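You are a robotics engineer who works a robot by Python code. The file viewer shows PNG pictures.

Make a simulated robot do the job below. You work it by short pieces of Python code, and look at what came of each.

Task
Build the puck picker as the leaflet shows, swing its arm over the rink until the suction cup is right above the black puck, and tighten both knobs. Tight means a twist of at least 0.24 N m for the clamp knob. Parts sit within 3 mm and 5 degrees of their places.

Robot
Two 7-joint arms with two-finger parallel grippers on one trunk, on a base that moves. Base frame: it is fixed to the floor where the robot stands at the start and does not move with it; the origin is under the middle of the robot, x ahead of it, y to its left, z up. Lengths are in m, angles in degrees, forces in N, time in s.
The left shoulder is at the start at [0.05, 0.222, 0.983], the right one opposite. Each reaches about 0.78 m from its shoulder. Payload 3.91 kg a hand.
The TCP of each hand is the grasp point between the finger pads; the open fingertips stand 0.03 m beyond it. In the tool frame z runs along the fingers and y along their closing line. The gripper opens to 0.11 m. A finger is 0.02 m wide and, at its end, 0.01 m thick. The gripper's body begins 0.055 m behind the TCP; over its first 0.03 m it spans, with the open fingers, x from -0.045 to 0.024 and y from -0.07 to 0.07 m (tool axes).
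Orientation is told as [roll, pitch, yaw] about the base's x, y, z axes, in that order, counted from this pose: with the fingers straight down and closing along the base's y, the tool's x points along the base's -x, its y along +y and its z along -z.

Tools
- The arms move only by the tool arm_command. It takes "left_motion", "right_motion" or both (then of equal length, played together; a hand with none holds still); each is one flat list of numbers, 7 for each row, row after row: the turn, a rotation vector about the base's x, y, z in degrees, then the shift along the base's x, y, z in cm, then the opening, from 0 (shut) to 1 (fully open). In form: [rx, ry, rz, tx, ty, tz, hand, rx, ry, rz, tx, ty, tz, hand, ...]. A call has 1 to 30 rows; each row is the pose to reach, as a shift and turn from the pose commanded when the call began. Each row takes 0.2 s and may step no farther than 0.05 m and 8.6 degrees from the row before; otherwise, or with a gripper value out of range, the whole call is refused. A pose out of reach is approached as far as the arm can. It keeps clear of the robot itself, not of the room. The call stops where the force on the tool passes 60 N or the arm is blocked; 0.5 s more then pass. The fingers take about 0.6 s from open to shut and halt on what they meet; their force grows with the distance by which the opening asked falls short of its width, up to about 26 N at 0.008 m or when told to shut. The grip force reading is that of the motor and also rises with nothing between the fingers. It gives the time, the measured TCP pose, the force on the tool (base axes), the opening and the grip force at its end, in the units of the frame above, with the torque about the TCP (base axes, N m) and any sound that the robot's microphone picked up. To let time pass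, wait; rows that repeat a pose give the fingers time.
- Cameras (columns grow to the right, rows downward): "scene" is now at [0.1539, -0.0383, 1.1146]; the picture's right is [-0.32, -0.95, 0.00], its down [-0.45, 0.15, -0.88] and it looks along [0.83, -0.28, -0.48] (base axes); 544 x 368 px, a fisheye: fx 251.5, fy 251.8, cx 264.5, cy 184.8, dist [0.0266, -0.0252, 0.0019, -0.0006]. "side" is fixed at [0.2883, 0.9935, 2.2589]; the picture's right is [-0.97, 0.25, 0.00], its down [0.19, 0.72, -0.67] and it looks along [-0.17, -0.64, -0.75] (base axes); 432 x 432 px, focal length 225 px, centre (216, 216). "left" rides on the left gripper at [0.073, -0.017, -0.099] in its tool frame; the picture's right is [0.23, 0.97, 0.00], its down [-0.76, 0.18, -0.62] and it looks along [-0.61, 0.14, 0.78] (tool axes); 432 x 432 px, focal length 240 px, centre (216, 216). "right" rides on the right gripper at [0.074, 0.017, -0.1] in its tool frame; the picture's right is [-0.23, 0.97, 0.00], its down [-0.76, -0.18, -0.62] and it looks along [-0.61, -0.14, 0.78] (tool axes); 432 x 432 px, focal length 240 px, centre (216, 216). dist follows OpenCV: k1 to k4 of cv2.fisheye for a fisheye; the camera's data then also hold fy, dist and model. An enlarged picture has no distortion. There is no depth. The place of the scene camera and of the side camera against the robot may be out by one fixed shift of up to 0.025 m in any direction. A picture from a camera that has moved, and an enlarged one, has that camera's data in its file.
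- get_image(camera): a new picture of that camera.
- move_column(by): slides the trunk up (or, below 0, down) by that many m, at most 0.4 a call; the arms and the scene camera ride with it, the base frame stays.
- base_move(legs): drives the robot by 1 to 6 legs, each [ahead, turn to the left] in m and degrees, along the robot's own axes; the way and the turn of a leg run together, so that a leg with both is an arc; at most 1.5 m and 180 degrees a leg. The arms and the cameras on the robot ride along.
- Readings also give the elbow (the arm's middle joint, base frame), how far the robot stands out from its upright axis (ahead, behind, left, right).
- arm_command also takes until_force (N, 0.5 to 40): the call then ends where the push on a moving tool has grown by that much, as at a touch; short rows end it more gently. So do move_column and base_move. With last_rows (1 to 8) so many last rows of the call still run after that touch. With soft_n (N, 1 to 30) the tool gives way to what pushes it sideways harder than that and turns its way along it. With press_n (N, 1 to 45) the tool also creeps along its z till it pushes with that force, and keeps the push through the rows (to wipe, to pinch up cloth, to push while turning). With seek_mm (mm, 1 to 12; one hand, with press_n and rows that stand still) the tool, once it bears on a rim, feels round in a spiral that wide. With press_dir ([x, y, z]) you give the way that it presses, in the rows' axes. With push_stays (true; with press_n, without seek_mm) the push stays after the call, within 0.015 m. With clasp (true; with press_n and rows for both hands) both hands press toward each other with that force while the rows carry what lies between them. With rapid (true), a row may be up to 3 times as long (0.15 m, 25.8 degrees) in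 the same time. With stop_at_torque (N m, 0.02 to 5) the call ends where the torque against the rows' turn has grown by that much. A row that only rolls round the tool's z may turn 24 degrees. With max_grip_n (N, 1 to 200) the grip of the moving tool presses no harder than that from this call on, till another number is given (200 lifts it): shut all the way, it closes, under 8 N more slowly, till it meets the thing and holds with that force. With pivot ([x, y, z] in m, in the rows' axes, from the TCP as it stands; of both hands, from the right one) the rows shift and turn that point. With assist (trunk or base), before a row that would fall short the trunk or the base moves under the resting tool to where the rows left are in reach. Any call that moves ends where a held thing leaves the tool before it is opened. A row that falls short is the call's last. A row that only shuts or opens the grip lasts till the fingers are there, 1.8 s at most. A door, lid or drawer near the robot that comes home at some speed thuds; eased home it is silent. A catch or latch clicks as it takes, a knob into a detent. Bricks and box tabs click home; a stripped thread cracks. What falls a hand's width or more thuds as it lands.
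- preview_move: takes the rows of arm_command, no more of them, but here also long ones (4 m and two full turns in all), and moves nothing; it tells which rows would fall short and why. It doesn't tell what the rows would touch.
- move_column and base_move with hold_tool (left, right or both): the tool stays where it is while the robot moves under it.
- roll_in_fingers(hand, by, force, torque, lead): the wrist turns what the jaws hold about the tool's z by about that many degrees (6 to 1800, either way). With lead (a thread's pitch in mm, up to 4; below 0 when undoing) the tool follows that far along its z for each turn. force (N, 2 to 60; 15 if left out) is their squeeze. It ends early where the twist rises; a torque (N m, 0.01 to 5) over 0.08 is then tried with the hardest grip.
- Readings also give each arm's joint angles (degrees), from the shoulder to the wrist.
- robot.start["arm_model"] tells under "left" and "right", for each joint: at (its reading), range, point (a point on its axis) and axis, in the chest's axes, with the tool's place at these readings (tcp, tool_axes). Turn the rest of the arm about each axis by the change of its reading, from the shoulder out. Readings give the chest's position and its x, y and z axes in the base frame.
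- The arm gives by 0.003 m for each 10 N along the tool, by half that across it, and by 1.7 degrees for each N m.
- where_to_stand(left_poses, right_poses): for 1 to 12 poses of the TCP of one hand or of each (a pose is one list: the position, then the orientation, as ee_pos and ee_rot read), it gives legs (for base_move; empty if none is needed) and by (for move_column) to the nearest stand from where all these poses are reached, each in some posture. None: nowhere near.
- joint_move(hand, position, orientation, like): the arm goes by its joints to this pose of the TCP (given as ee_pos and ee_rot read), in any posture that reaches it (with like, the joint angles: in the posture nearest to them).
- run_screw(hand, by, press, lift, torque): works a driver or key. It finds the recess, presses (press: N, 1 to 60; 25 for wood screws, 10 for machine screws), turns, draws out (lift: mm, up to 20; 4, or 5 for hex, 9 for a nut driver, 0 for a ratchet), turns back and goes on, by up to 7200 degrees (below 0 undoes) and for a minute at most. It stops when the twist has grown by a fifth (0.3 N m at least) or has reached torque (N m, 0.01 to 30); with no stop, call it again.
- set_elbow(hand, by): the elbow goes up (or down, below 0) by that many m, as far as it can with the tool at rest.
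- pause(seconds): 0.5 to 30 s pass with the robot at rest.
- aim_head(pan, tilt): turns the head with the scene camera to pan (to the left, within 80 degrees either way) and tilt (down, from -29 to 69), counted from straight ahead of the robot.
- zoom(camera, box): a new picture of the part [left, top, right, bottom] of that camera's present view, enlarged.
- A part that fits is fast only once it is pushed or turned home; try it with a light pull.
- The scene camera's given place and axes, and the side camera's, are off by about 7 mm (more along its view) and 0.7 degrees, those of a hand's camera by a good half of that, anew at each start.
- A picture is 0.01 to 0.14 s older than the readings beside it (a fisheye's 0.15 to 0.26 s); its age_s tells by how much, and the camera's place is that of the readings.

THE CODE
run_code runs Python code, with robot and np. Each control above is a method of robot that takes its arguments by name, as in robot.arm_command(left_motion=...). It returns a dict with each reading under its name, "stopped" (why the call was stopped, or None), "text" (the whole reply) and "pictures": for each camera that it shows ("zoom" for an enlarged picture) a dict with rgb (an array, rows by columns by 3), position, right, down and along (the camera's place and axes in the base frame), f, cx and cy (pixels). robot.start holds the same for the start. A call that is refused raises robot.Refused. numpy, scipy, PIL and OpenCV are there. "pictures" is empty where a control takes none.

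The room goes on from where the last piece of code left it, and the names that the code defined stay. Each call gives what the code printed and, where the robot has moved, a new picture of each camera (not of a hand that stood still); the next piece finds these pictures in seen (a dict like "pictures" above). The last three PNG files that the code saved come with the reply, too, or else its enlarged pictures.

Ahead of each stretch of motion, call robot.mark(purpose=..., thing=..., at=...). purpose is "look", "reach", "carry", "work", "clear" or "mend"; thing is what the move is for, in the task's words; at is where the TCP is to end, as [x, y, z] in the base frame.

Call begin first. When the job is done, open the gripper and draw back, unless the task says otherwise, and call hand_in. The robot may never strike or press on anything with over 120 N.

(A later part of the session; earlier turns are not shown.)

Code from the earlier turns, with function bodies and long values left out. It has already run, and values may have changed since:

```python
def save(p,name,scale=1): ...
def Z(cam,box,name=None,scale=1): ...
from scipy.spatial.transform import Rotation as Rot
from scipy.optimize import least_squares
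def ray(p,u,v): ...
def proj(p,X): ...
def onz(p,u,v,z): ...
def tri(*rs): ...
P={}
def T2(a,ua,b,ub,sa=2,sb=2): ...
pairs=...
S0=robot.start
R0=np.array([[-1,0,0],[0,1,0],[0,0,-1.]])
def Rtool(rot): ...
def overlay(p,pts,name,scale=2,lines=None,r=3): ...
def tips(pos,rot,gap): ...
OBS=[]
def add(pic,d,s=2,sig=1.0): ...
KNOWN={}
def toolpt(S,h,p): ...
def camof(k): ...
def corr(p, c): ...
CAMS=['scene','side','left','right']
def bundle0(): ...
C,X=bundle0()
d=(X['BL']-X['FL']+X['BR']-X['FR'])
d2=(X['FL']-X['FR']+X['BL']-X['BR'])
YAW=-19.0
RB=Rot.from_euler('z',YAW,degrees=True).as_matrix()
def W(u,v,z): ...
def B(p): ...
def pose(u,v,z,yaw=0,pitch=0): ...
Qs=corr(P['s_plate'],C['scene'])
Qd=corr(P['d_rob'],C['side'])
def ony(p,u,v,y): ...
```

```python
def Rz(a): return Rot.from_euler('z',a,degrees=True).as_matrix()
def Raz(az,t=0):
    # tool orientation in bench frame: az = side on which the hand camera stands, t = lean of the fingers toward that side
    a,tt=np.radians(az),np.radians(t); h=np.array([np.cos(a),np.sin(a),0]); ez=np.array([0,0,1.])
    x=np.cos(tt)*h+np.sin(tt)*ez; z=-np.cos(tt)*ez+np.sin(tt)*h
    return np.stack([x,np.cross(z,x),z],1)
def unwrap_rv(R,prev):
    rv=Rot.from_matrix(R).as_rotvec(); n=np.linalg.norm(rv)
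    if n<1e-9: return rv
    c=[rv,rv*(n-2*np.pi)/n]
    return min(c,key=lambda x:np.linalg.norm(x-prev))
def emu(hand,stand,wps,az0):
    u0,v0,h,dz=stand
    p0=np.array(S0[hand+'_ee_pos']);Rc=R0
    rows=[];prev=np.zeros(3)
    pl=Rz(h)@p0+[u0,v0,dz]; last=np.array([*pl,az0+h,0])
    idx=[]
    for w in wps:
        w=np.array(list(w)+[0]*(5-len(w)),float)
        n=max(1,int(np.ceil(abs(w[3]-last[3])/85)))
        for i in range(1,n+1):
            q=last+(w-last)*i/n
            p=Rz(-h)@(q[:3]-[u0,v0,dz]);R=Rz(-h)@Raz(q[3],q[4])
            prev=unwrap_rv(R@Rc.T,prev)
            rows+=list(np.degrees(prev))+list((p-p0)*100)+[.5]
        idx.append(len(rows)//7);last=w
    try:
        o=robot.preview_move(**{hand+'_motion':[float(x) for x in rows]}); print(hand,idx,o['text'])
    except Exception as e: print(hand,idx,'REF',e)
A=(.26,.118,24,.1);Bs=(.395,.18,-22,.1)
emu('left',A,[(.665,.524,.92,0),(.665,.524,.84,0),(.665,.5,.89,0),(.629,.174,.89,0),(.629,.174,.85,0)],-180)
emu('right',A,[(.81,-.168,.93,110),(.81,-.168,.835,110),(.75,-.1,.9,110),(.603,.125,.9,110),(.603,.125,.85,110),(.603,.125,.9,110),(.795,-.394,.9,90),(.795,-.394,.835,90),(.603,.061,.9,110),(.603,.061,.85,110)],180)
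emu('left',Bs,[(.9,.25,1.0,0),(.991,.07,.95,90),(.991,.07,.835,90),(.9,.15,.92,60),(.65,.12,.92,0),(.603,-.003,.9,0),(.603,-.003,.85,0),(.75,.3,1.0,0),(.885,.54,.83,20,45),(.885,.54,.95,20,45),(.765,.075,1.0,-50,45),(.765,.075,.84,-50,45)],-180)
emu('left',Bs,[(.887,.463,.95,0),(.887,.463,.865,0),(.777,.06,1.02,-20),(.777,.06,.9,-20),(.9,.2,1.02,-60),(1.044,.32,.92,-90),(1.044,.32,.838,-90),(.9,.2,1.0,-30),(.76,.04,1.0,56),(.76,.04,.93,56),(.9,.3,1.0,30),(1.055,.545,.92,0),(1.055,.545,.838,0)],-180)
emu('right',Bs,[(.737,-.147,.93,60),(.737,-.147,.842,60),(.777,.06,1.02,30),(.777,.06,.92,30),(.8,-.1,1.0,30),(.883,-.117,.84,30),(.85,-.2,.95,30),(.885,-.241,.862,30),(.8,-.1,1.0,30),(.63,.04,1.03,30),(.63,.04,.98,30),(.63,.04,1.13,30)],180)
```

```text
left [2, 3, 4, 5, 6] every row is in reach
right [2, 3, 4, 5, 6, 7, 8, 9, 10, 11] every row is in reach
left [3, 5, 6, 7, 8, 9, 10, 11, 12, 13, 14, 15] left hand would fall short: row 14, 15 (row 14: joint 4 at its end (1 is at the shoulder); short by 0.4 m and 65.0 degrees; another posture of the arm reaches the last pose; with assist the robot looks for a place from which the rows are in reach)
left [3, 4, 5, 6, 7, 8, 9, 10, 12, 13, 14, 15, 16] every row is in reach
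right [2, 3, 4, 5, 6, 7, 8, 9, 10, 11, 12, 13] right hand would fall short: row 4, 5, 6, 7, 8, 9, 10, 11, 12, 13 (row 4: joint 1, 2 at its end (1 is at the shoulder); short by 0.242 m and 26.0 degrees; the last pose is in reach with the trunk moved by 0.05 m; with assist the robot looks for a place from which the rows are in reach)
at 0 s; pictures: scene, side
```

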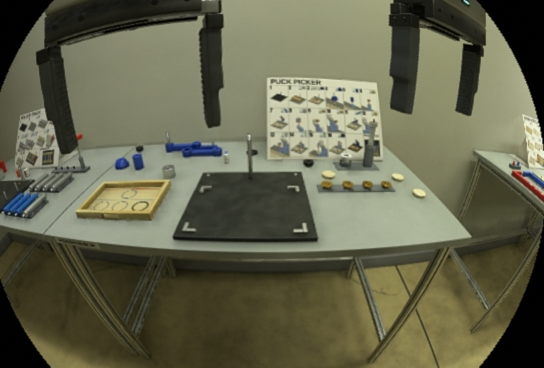

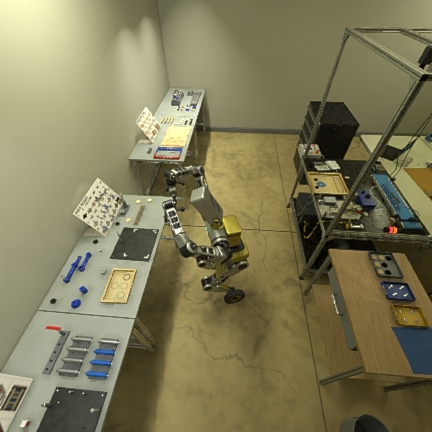

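```python
AM=robot.start['arm_model']
def fk(hand,q):
    m=AM[hand];R=np.eye(3);t=np.zeros(3);pts=[]
    for i in range(7):
        a=np.array(m['axis'][i]);a/=np.linalg.norm(a);p=np.array(m['point'][i])
        pts.append(R@p+t)
        Ri=Rot.from_rotvec(a*np.radians(q[i]-m['at'][i])).as_matrix()
        t=R@(p-Ri@p)+t;R=R@Ri
    return R@np.array(m['tcp'])+t,R@np.array(m['tool_axes']).T,np.array(pts)
def ik(hand,p,R,sw,seed):
    # sw: swivel, 0 = elbow down, 90 = out to the side
    sg=1 if hand=='left' else -1
    sh=np.array([.05,sg*.2222,0]);w=p-R[:,2]*.19;d=w-sh;L=np.linalg.norm(d);d=d/L
    l1,l2=.2982,.2887
    if L>l1+l2-.001: return None
    a=(l1*l1-l2*l2+L*L)/2/L;r=np.sqrt(l1*l1-a*a)
    dn=np.array([0,0,-1.]);dn=dn-d*(dn@d);dn/=np.linalg.norm(dn);o=np.cross(d,dn)*sg
    e=sh+a*d+r*(np.cos(np.radians(sw))*dn+np.sin(np.radians(sw))*o)
    def res(q):
        pp,RR,pts=fk(hand,q)
        return np.concatenate([(pp-p)*10,Rot.from_matrix(RR@R.T).as_rotvec(),(pts[3]-e)*2])
    s=least_squares(res,np.array(seed,float),x_scale=50)
    return s.x,e
for h in('left','right'):
    for q in([0,0,0,0,0,0,0],[0,0,0,90,0,0,0],[60,30,-60,60,-30,80,0],[60,30,60,60,30,80,0],[60,30,-60,60,30,80,0],[60,30,60,60,-30,80,0]):
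        p,R,pts=fk(h,q);print(h,q,p.round(2),'x',R[:,0].round(2),'z',R[:,2].round(2),'el',pts[3].round(2),'wr',pts[5].round(2))
```

```text
left [0, 0, 0, 0, 0, 0, 0] [ 0.05  0.22 -0.78] x [-1. -0. -0.] z [ 0. -0. -1.] el [ 0.07  0.22 -0.3 ] wr [ 0.05  0.22 -0.59]
left [0, 0, 0, 90, 0, 0, 0] [ 0.55  0.22 -0.32] x [ 0. -0. -1.] z [ 1. -0.  0.] el [ 0.07  0.22 -0.3 ] wr [ 0.36  0.22 -0.32]
left [60, 30, -60, 60, -30, 80, 0] [ 0.51  0.07 -0.15] x [ 0.97 -0.23 -0.03] z [-0.23 -0.97 -0.02] el [ 0.29  0.36 -0.12] wr [ 0.56  0.26 -0.14]
left [60, 30, 60, 60, 30, 80, 0] [0.19 0.71 0.04] x [0.43 0.86 0.29] z [-0.88  0.32  0.35] el [ 0.27  0.39 -0.12] wr [ 0.36  0.65 -0.03]
left [60, 30, -60, 60, 30, 80, 0] [0.55 0.15 0.02] x [ 0.93 -0.31 -0.18] z [-0.02 -0.55  0.84] el [ 0.29  0.36 -0.12] wr [ 0.56  0.26 -0.14]
left [60, 30, 60, 60, -30, 80, 0] [0.32 0.63 0.15] x [0.31 0.93 0.18] z [-0.24 -0.11  0.96] el [ 0.27  0.39 -0.12] wr [ 0.36  0.65 -0.03]
right [0, 0, 0, 0, 0, 0, 0] [ 0.05 -0.22 -0.78] x [-1. -0. -0.] z [ 0. -0. -1.] el [ 0.07 -0.22 -0.3 ] wr [ 0.05 -0.22 -0.59]
right [0, 0, 0, 90, 0, 0, 0] [ 0.55 -0.22 -0.32] x [ 0. -0. -1.] z [1. 0. 0.] el [ 0.07 -0.22 -0.3 ] wr [ 0.36 -0.22 -0.32]
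right [60, 30, -60, 60, -30, 80, 0] [ 0.51 -0.07 -0.15] x [ 0.97  0.23 -0.03] z [-0.23  0.97 -0.02] el [ 0.29 -0.36 -0.12] wr [ 0.56 -0.26 -0.14]
right [60, 30, 60, 60, 30, 80, 0] [ 0.19 -0.71  0.04] x [ 0.43 -0.86  0.29] z [-0.88 -0.32  0.35] el [ 0.27 -0.39 -0.12] wr [ 0.36 -0.65 -0.03]
right [60, 30, -60, 60, 30, 80, 0] [ 0.55 -0.15  0.02] x [ 0.93  0.31 -0.18] z [-0.02  0.55  0.84] el [ 0.29 -0.36 -0.12] wr [ 0.56 -0.26 -0.14]
right [60, 30, 60, 60, -30, 80, 0] [ 0.32 -0.63  0.15] x [ 0.31 -0.93  0.18] z [-0.24  0.11  0.96] el [ 0.27 -0.39 -0.12] wr [ 0.36 -0.65 -0.03]
at 0 s; pictures: none, as the robot has not moved
```

```python
RNG=np.array(AM['left']['range'])
def scan(hand,stand,w,sws=(45,60,75,90,105,120),cfg='F',pr=True):
    u0,v0,h,dz=stand;w=list(w)+[0]*(5-len(w))
    p=Rz(-h)@(np.array(w[:3])-[u0,v0,dz+.983]);R=Rz(-h)@Raz(w[3],w[4])
    out=[]
    if pr: print(hand,w,'robot xyz',p.round(3))
    for sw in sws:
        r=ik(hand,p,R,sw,[50,40,-sw,70,-100,90,0] if cfg=='F' else [50,40,-sw,70,80,-90,0])
        if r is None:
            if pr: print('   out of reach')
            break
        q,e=r;q=(q+180)%360-180
        mg=np.minimum(q-RNG[:,0],RNG[:,1]-q)
        eb=Rz(h)@e+[u0,v0,dz+.983]
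        out.append((sw,q,eb))
        if pr: print('  ',sw,q.round(0),'margin',mg.min().round(0),'J',mg.argmin()+1,'elbow',eb.round(2))
    return out
for w in [(.665,.524,.84,0),(.629,.174,.85,0)]: scan('left',A,w,(45,70,95))
for w in [(.81,-.168,.835,90),(.795,-.394,.835,90),(.603,.061,.85,90)]: scan('right',A,w,(45,70,95))
for w in [(.991,.07,.835,90),(.603,-.003,.85,0),(.885,.54,.83,20,45),(.765,.075,1.0,-50,45),(.765,.075,.84,-50,45),(.777,.06,1.02,-20),(1.055,.545,.838,0)]: scan('left',Bs,w,(45,70,95))
for w in [(.737,-.147,.842,30),(.777,.06,1.02,30),(.713,-.034,1.02,30),(.63,.04,1.13,30),(.63,.02,1.11,80,40)]: scan('right',Bs,w,(45,70,95))
```

```text
left [0.665, 0.524, 0.84, 0, 0] robot xyz [ 0.535  0.206 -0.243]
   45 [  56.   24.  -40.   75. -131.  111.    6.] margin 4.0 J 6 elbow [0.39 0.54 0.94]
   70 [  70.   33.  -66.   75. -110.   97.   14.] margin 18.0 J 6 elbow [0.38 0.57 1.  ]
   95 [ 88.  35. -96.  75. -90.  82.  16.] margin 33.0 J 6 elbow [0.39 0.59 1.07]
left [0.629, 0.174, 0.85, 0, 0] robot xyz [ 0.36  -0.099 -0.233]
   45 [  56.   -9.  -63.   88. -129.  115.   56.] margin -0.0 J 6 elbow [0.47 0.38 0.93]
   70 [  72.   -3.  -80.   88. -108.  100.   64.] margin 15.0 J 6 elbow [0.49 0.42 1.  ]
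   95 [ 89.  -3. -97.  88. -90.  83.  67.] margin 20.0 J 2 elbow [0.5  0.43 1.08]
right [0.81, -0.168, 0.835, 90, 0] robot xyz [ 0.386 -0.485 -0.248]
   45 [  17.   52.    8.   93. -129.  115.  -69.] margin -0.0 J 6 elbow [ 0.56 -0.25  0.91]
   70 [  17.   69.  -10.   93. -109.   99.  -59.] margin 16.0 J 6 elbow [ 0.55 -0.3   0.99]
   95 [ 74.  83. -83.  93. -92.  81. -56.] margin 34.0 J 6 elbow [ 0.56 -0.31  1.07]
right [0.795, -0.394, 0.835, 90, 0] robot xyz [ 0.28  -0.685 -0.248]
   45 [   5.   63.   33.   63. -133.  106. -107.] margin 9.0 J 6 elbow [ 0.53 -0.3   0.96]
   70 [ 167.  106. -153.   63. -110.   95. -100.] margin -6.0 J 3 elbow [ 0.51 -0.33  1.01]
   95 [ 124.   95. -132.   63.  -89.   82.  -97.] margin 15.0 J 3 elbow [ 0.51 -0.34  1.07]
right [0.603, 0.061, 0.85, 90, 0] robot xyz [ 0.29  -0.192 -0.233]
   45 [  26.   38.  -30.  138. -119.  127.   -2.] margin -12.0 J 6 elbow [ 0.58 -0.17  0.87]
   70 [  49.   55.  -56.  138. -106.  105.    9.] margin 6.0 J 4 elbow [ 0.63 -0.22  0.97]
   95 [  91.   59. -102.  138.  -98.   82.   14.] margin 6.0 J 4 elbow [ 0.65 -0.22  1.08]
left [0.991, 0.07, 0.835, 90, 0] robot xyz [ 0.594  0.121 -0.248]
   45 [  69.    6.  -47.   45. -134.  100.  139.] margin 15.0 J 6 elbow [0.79 0.28 0.99]
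   70 [  77.   11.  -71.   45. -111.   92.  144.] margin 23.0 J 6 elbow [0.81 0.29 1.02]
   95 [ 86.  12. -96.  45. -88.  83. 146.] margin 26.0 J 7 elbow [0.81 0.29 1.06]
left [0.603, -0.003, 0.85, 0, 0] robot xyz [ 0.261 -0.092 -0.233]
   45 [  51.   -8.  -71.  107. -125.  120.  120.] margin -5.0 J 6 elbow [0.72 0.23 0.9 ]
   70 [  70.   -4.  -84.  107. -107.  102.  130.] margin 13.0 J 6 elbow [0.77 0.23 0.98]
   95 [ 90.  -4. -98. 107. -92.  82. 133.] margin 19.0 J 2 elbow [0.78 0.22 1.08]
left [0.885, 0.54, 0.83, 20, 45] robot xyz [ 0.319  0.517 -0.253]
   45 [ -26.   32.   38.  128. -160.   78.   34.] margin 4.0 J 5 elbow [0.5  0.56 0.86]
   70 [ 136.  130. -142.  128. -156.   69.   56.] margin 5.0 J 3 elbow [0.5  0.63 0.94]
   95 [ 107.  114. -129.  128. -156.   60.   79.] margin 8.0 J 5 elbow [0.54 0.66 1.04]
left [0.765, 0.075, 1.0, -50, 45] robot xyz [ 0.382  0.041 -0.083]
   45 [  54.   19.  -43.  138. -141.  113.   47.] margin 2.0 J 6 elbow [0.78 0.35 0.93]
   70 [  74.   33.  -62.  138. -128.   96.   64.] margin 6.0 J 4 elbow [0.81 0.41 1.02]
   95 [ 102.   39.  -88.  138. -121.   76.   77.] margin 6.0 J 4 elbow [0.81 0.43 1.13]
left [0.765, 0.075, 0.84, -50, 45] robot xyz [ 0.382  0.041 -0.243]
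   45 [  29.   30.  -56.  134. -166.   85.   42.] margin -2.0 J 5 elbow [0.7  0.44 0.86]
   70 [  55.   38.  -82.  134. -160.   78.   65.] margin 4.0 J 5 elbow [0.78 0.45 0.94]
   95 [  83.   36. -110.  134. -157.   69.   87.] margin 7.0 J 5 elbow [0.82 0.42 1.05]
left [0.777, 0.06, 1.02, -20, 0] robot xyz [ 0.399  0.032 -0.063]
   45 [  73.    4.  -43.   97. -107.  135.   80.] margin -20.0 J 6 elbow [0.8  0.27 1.01]
   70 [ 88.  15. -63.  97. -89. 116.  84.] margin -1.0 J 6 elbow [0.82 0.32 1.08]
   95 [107.  20. -86.  97. -73.  98.  81.] margin 17.0 J 6 elbow [0.81 0.34 1.17]
left [1.055, 0.545, 0.838, 0, 0] robot xyz [ 0.475  0.586 -0.245]
   45 [  58.   51.  -22.   41. -135.   99.   -4.] margin 16.0 J 6 elbow [0.77 0.51 1.  ]
   70 [  67.   58.  -53.   41. -111.   92.    1.] margin 23.0 J 6 elbow [0.77 0.53 1.03]
   95 [ 83.  61. -90.  41. -87.  83.   3.] margin 32.0 J 6 elbow [0.77 0.54 1.06]
right [0.737, -0.147, 0.842, 30, 0] robot xyz [ 0.44  -0.175 -0.241]
   45 [  45.   28.  -38.  103. -127.  119.   -5.] margin -4.0 J 6 elbow [ 0.5  -0.24  0.9 ]
   70 [  63.   40.  -65.  103. -108.  101.    4.] margin 14.0 J 6 elbow [ 0.49 -0.29  0.98]
   95 [ 89.  43. -98. 103. -93.  82.   8.] margin 33.0 J 6 elbow [ 0.5  -0.31  1.08]
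right [0.777, 0.06, 1.02, 30, 0] robot xyz [ 0.399  0.032 -0.063]
   45 [  75.   -6.  -46.   88. -113.  133.   27.] margin -18.0 J 6 elbow [ 0.64 -0.11  1.02]
   70 [ 89.   4. -64.  88. -92. 116.  31.] margin -1.0 J 6 elbow [ 0.63 -0.16  1.09]
   95 [105.   8. -84.  88. -75.  98.  29.] margin 17.0 J 6 elbow [ 0.61 -0.17  1.16]
right [0.713, -0.034, 1.02, 30, 0] robot xyz [ 0.375 -0.079 -0.063]
   45 [ 71.  12. -41. 108. -99. 138.  31.] margin -23.0 J 6 elbow [ 0.6 -0.2  1. ]
   70 [ 87.  25. -61. 108. -84. 117.  32.] margin -2.0 J 6 elbow [ 0.57 -0.25  1.08]
   95 [108.  30. -86. 108. -71.  97.  27.] margin 18.0 J 6 elbow [ 0.54 -0.26  1.17]
right [0.63, 0.04, 1.13, 30, 0] robot xyz [ 0.27  -0.042  0.047]
   45 [ 87.  -5. -33. 110. -67. 144.  72.] margin -29.0 J 6 elbow [ 0.65 -0.12  1.08]
   70 [100.  11. -49. 110. -62. 125.  60.] margin -10.0 J 6 elbow [ 0.61 -0.19  1.15]
   95 [118.  21. -69. 110. -53. 108.  47.] margin 7.0 J 6 elbow [ 0.55 -0.22  1.22]
right [0.63, 0.02, 1.11, 80, 40] robot xyz [ 0.278 -0.06   0.027]
   45 [ 74.  29. -29. 124. -65. 101.  -2.] margin 14.0 J 6 elbow [ 0.55 -0.27  1.03]
   70 [ 92.  45. -53. 124. -54.  81. -14.] margin 20.0 J 4 elbow [ 0.49 -0.31  1.1 ]
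   95 [124.  53. -89. 124. -38.  65. -30.] margin 20.0 J 4 elbow [ 0.43 -0.31  1.19]
at 0 s; pictures: none, as the robot has not moved
```

```python
P['s0_cone']=Z('scene',[108,140,152,184],'a.png',2)
P['s0_arm']=Z('scene',[158,118,234,184],'b.png',2)
P['s0_post']=Z('scene',[220,125,280,185],'c.png',2)
P['s0_wash']=Z('scene',[312,160,372,210],None)
P['s0_quill']=Z('scene',[332,115,392,175],None)
P['s0_knob']=Z('scene',[295,145,340,190],None)
P['s0_rink']=Z('scene',[72,160,178,240],None)
P['s0_cw']=Z('scene',[148,150,192,194],None)
P['s0_pucks']=Z('scene',[380,160,436,210],None)
for k in P:
    if k.startswith('s0'): print(k,P[k]['f'])
```

```text
s0_cone 2029.3
s0_arm 1608.7
s0_post 2029.3
s0_wash 2029.3
s0_quill 1857.9
s0_knob 2029.3
s0_rink 886.8
s0_cw 2029.3
s0_pucks 1724.3
at 0 s; pictures: a.png, b.png, c.png
```

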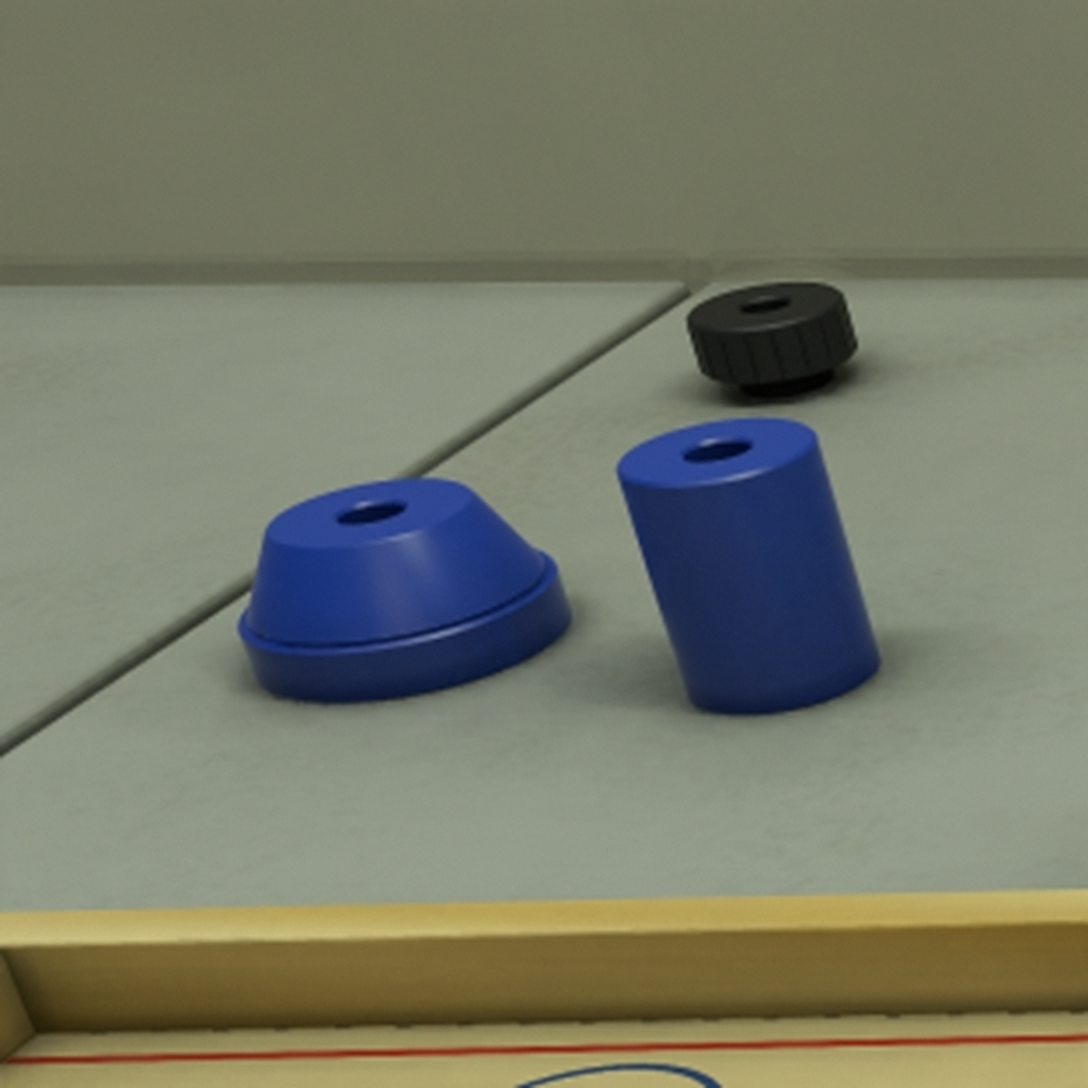

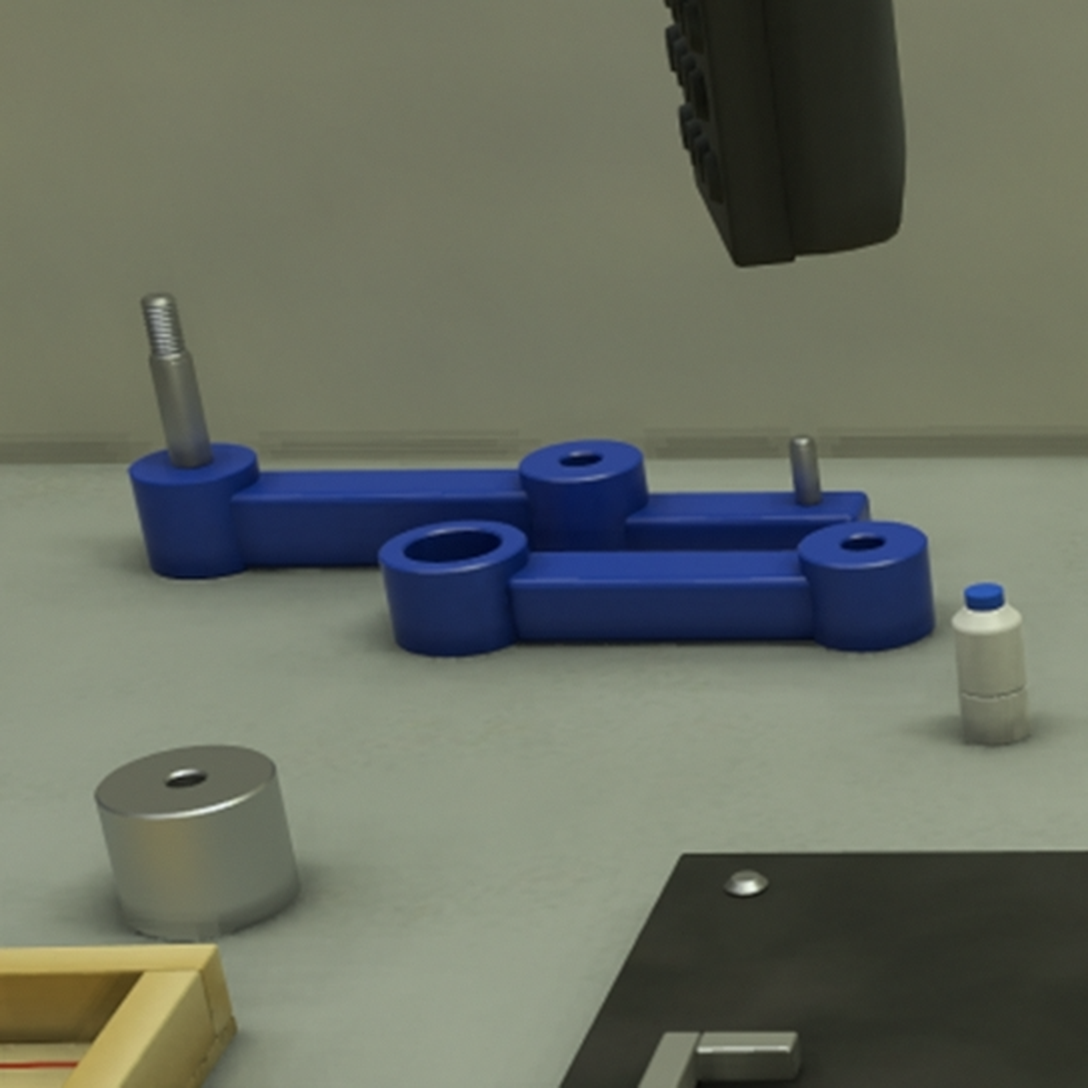

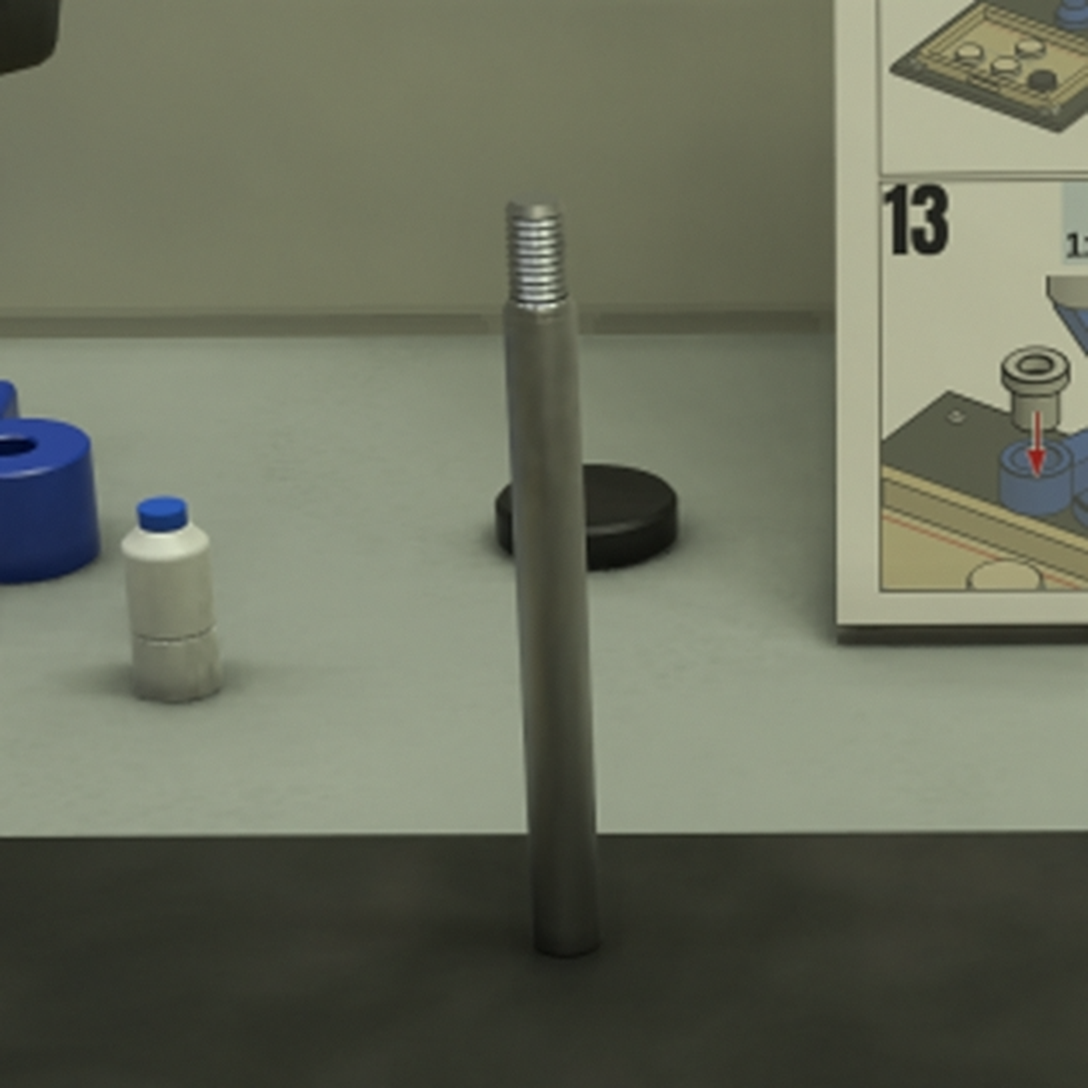

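```python
save(P['s0_wash'],'a.png',2);save(P['s0_quill'],'b.png',2);save(P['s0_knob'],'c.png',2)
```

```text
at 0 s; pictures: a.png, b.png, c.png
```

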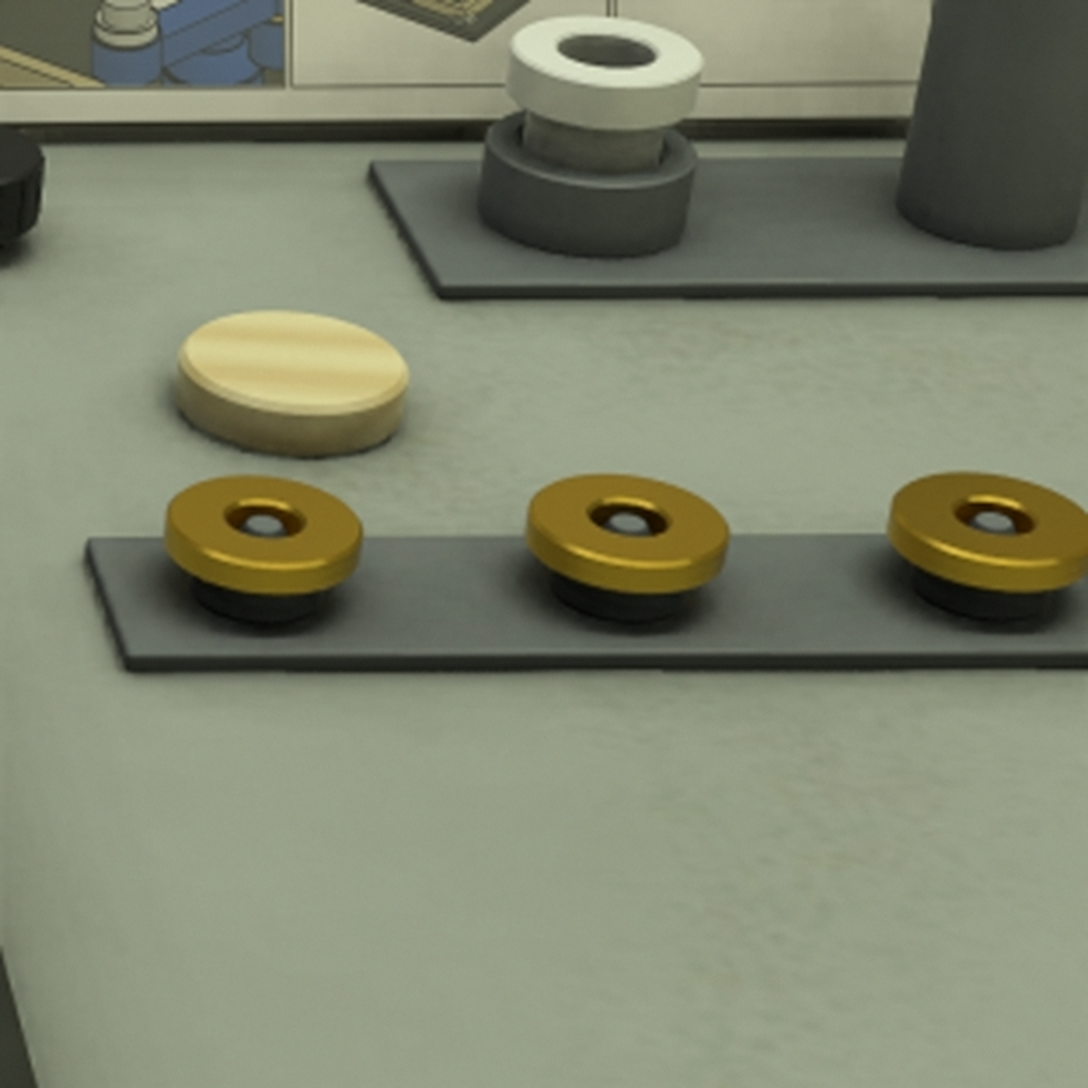

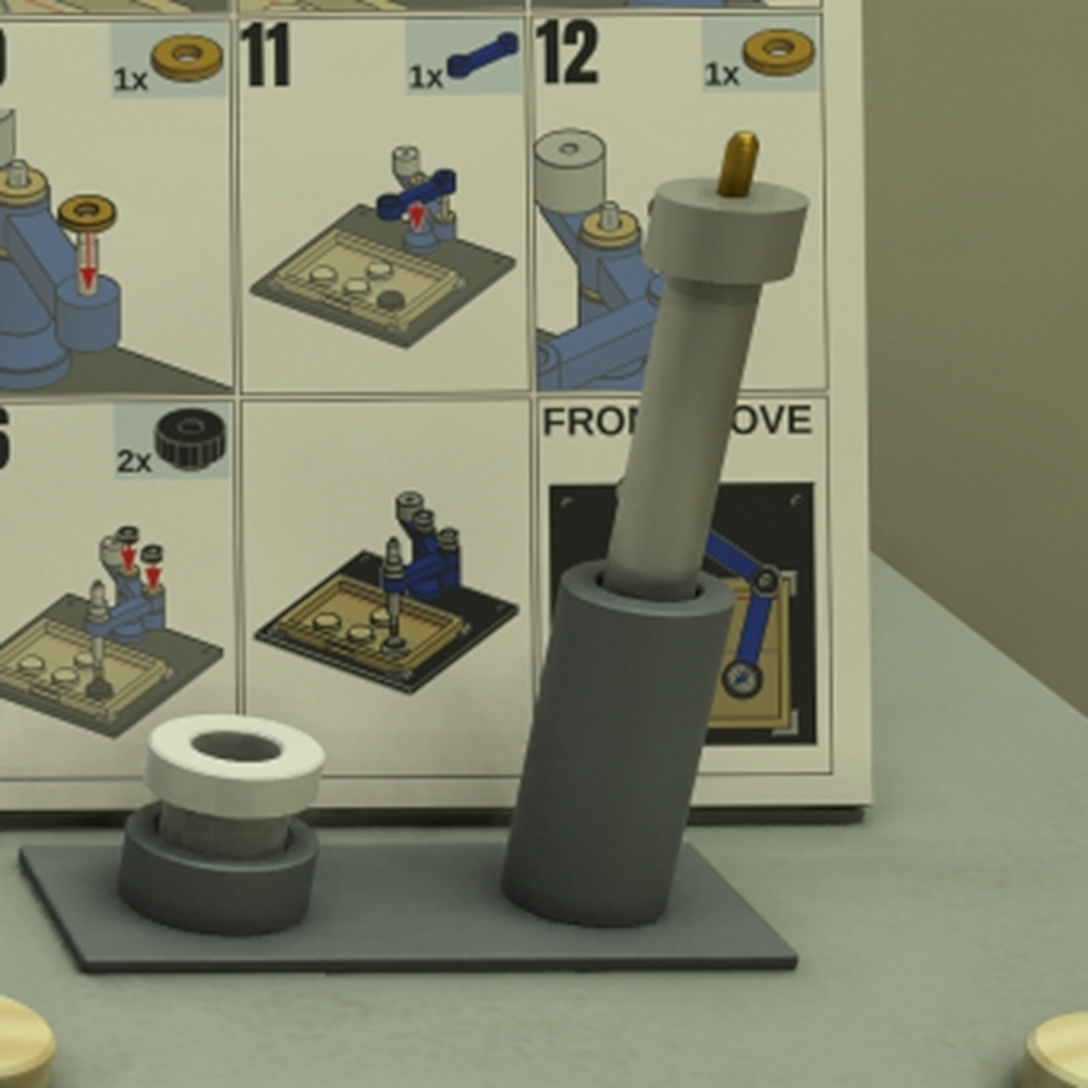

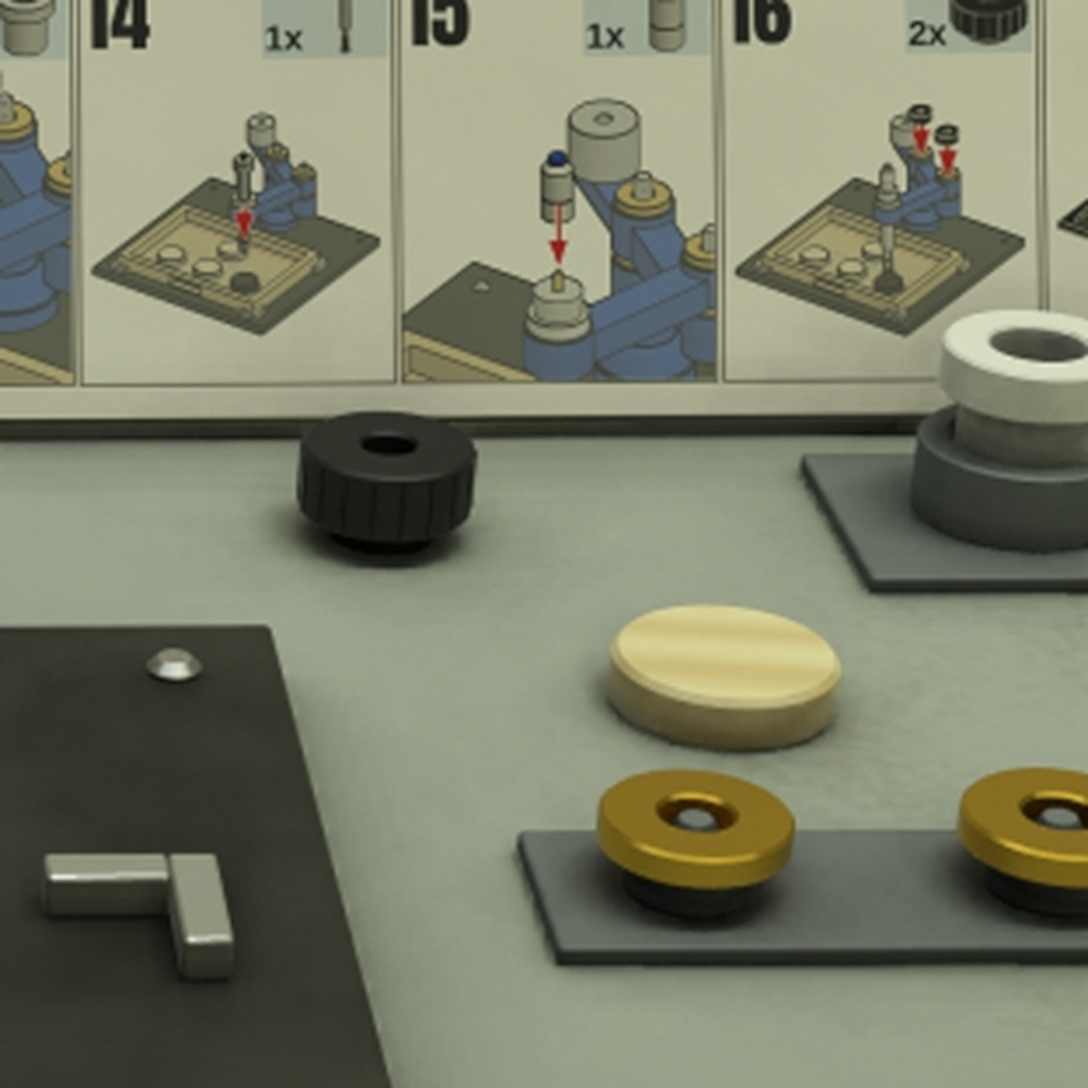

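```python
LOG=[]
S=S0
def note(o,pr=True):
    global S
    S=o;LOG.append({k:v for k,v in o.items() if k!='pictures'})
    return o
def stand(o=None):
    o=o or S
    x,y,h=o['robot x, y, heading'];return np.r_[B([x,y,0])[:2],h-YAW,o['chest position'][2]]
robot.mark(purpose='reach',thing='rink',at=[float(a) for a in W(.665,.524,.84)])
o=note(robot.move_column(by=0.1)); print(o['stopped'],o['chest position'])
o=note(robot.base_move(legs=[[0.06,6],[0.226,0]])); print(o['text']); print(stand())
robot.mark(purpose='look',thing='rink and base plate')
o=note(robot.aim_head(pan=-22,tilt=48)); print(o['text'])
```

```text
None [0.0005, 0.0001, 1.0818]
time_s: 4.3
left_ee_pos: [0.6202, 0.0639, 1.2212]
left_ee_rot: [0.0, -0.1, 6.2]
left_force: [0.0, 0.9, -0.6]
left_moment: [-0.01, 0.01, -0.01]
left_finger_gap: 0.1098
left_finger_force: 0.1
left_joint angles: [130.2, 8.7, -77.4, 73.9, -53.3, 115.4, -101.6]
left_elbow: [0.5258, 0.3002, 1.2765]
right_ee_pos: [0.6048, -0.2137, 1.2327]
right_ee_rot: [0.0, 0.0, 6.1]
right_force: [-0.1, -0.1, -0.5]
right_moment: [-0.02, -0.02, -0.02]
right_finger_gap: 0.1098
right_finger_force: 0.1
right_joint angles: [-4.0, 135.7, 43.9, 95.1, -36.3, 111.5, -143.2]
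right_elbow: [0.4025, -0.3829, 1.3012]
trunk travel left (down, up): [-0.323, 0.159]
robot x, y, heading: [0.2828, 0.028, 6.1]
stands out: [0.387, 0.293, 0.314, 0.495]
chest position: [0.2813, 0.0259, 1.082]
chest axes: [[0.9943, 0.1065, -0.0003], [-0.1065, 0.9943, 0.0], [0.0003, 0.0, 1.0]]
head pan, tilt: [-18.6, 28.6]
[ 0.2583  0.1185 25.1     1.082 ]
time_s: 5.6
left_ee_pos: [0.6206, 0.0641, 1.2214]
left_ee_rot: [0.0, -0.1, 6.2]
left_force: [0.1, 0.0, 0.6]
left_moment: [0.0, -0.02, -0.01]
left_finger_gap: 0.1098
left_finger_force: 0.1
left_joint angles: [130.2, 8.7, -77.4, 73.9, -53.3, 115.4, -101.7]
left_elbow: [0.5235, 0.3005, 1.2748]
right_ee_pos: [0.605, -0.2138, 1.2328]
right_ee_rot: [0.1, 0.0, 6.1]
right_force: [-1.0, -1.0, -0.4]
right_moment: [0.01, 0.02, 0.0]
right_finger_gap: 0.1098
right_finger_force: 0.0
right_joint angles: [-4.0, 135.7, 43.9, 95.1, -36.3, 111.5, -143.3]
right_elbow: [0.4038, -0.3847, 1.3022]
trunk travel left (down, up): [-0.323, 0.159]
robot x, y, heading: [0.2759, 0.026, 6.4]
stands out: [0.386, 0.293, 0.314, 0.495]
chest position: [0.2817, 0.026, 1.082]
chest axes: [[0.9943, 0.1065, 0.0], [-0.1065, 0.9943, 0.0], [0.0, 0.0, 1.0]]
head pan, tilt: [-21.6, 46.4]
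at 6 s; pictures: scene, right, left, side
```

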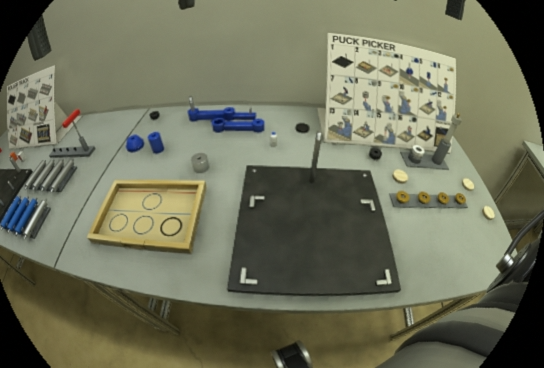

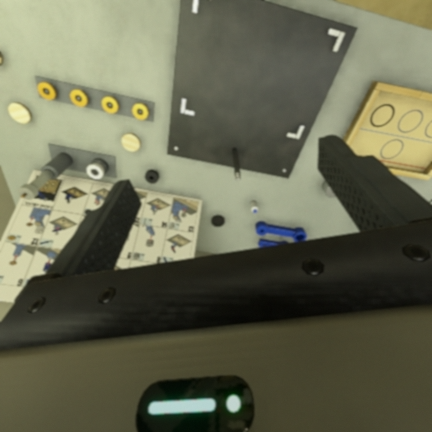

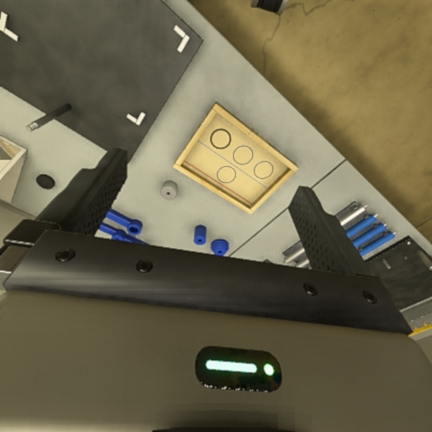

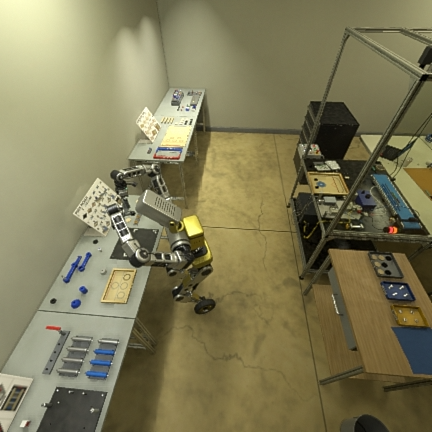

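```python
P['s1_rink']=Z('scene',[82,135,218,262],'a.png',2)
P['s1_plate']=Z('scene',[222,122,406,302],'b.png',2)
P['s1_R']=Z('scene',[362,105,502,235],'c.png',2)
for k in ['s1_rink','s1_plate','s1_R']: print({kk:(v if kk!='rgb' else v.shape) for kk,v in P[k].items()})
print({kk:(v if kk!='rgb' else v.shape) for kk,v in seen['scene'].items()})
```

```text
{'position': array([0.4198, 0.003 , 1.1779]), 'right': array([-0.2675, -0.9636,  0.    ]), 'down': array([-0.6982,  0.1938, -0.6892]), 'along': array([ 0.6641, -0.1843, -0.7246]), 'f': 747.3, 'cx': 683.7, 'cy': 218.3, 'age_s': 0.185, 'rgb': (544, 544, 3)}
{'position': array([0.4198, 0.003 , 1.1779]), 'right': array([-0.2675, -0.9636,  0.    ]), 'down': array([-0.6982,  0.1938, -0.6892]), 'along': array([ 0.6641, -0.1843, -0.7246]), 'f': 628.5, 'cx': 114.8, 'cy': 183.7, 'age_s': 0.185, 'rgb': (544, 544, 3)}
{'position': array([0.4198, 0.003 , 1.1779]), 'right': array([-0.2675, -0.9636,  0.    ]), 'down': array([-0.6982,  0.1938, -0.6892]), 'along': array([ 0.6641, -0.1843, -0.7246]), 'f': 519.4, 'cx': -211.7, 'cy': 321.8, 'age_s': 0.185, 'rgb': (544, 544, 3)}
{'position': array([0.4198, 0.003 , 1.1779]), 'right': array([-0.2675, -0.9636,  0.    ]), 'down': array([-0.6982,  0.1938, -0.6892]), 'along': array([ 0.6641, -0.1843, -0.7246]), 'f': 251.5, 'cx': 264.5, 'cy': 184.8, 'fy': 251.8, 'dist': array([ 0.0266, -0.0252,  0.0019, -0.0006]), 'model': 'fisheye', 'age_s': 0.185, 'rgb': (368, 544, 3)}
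at 6 s; pictures: a.png, b.png, c.png
```

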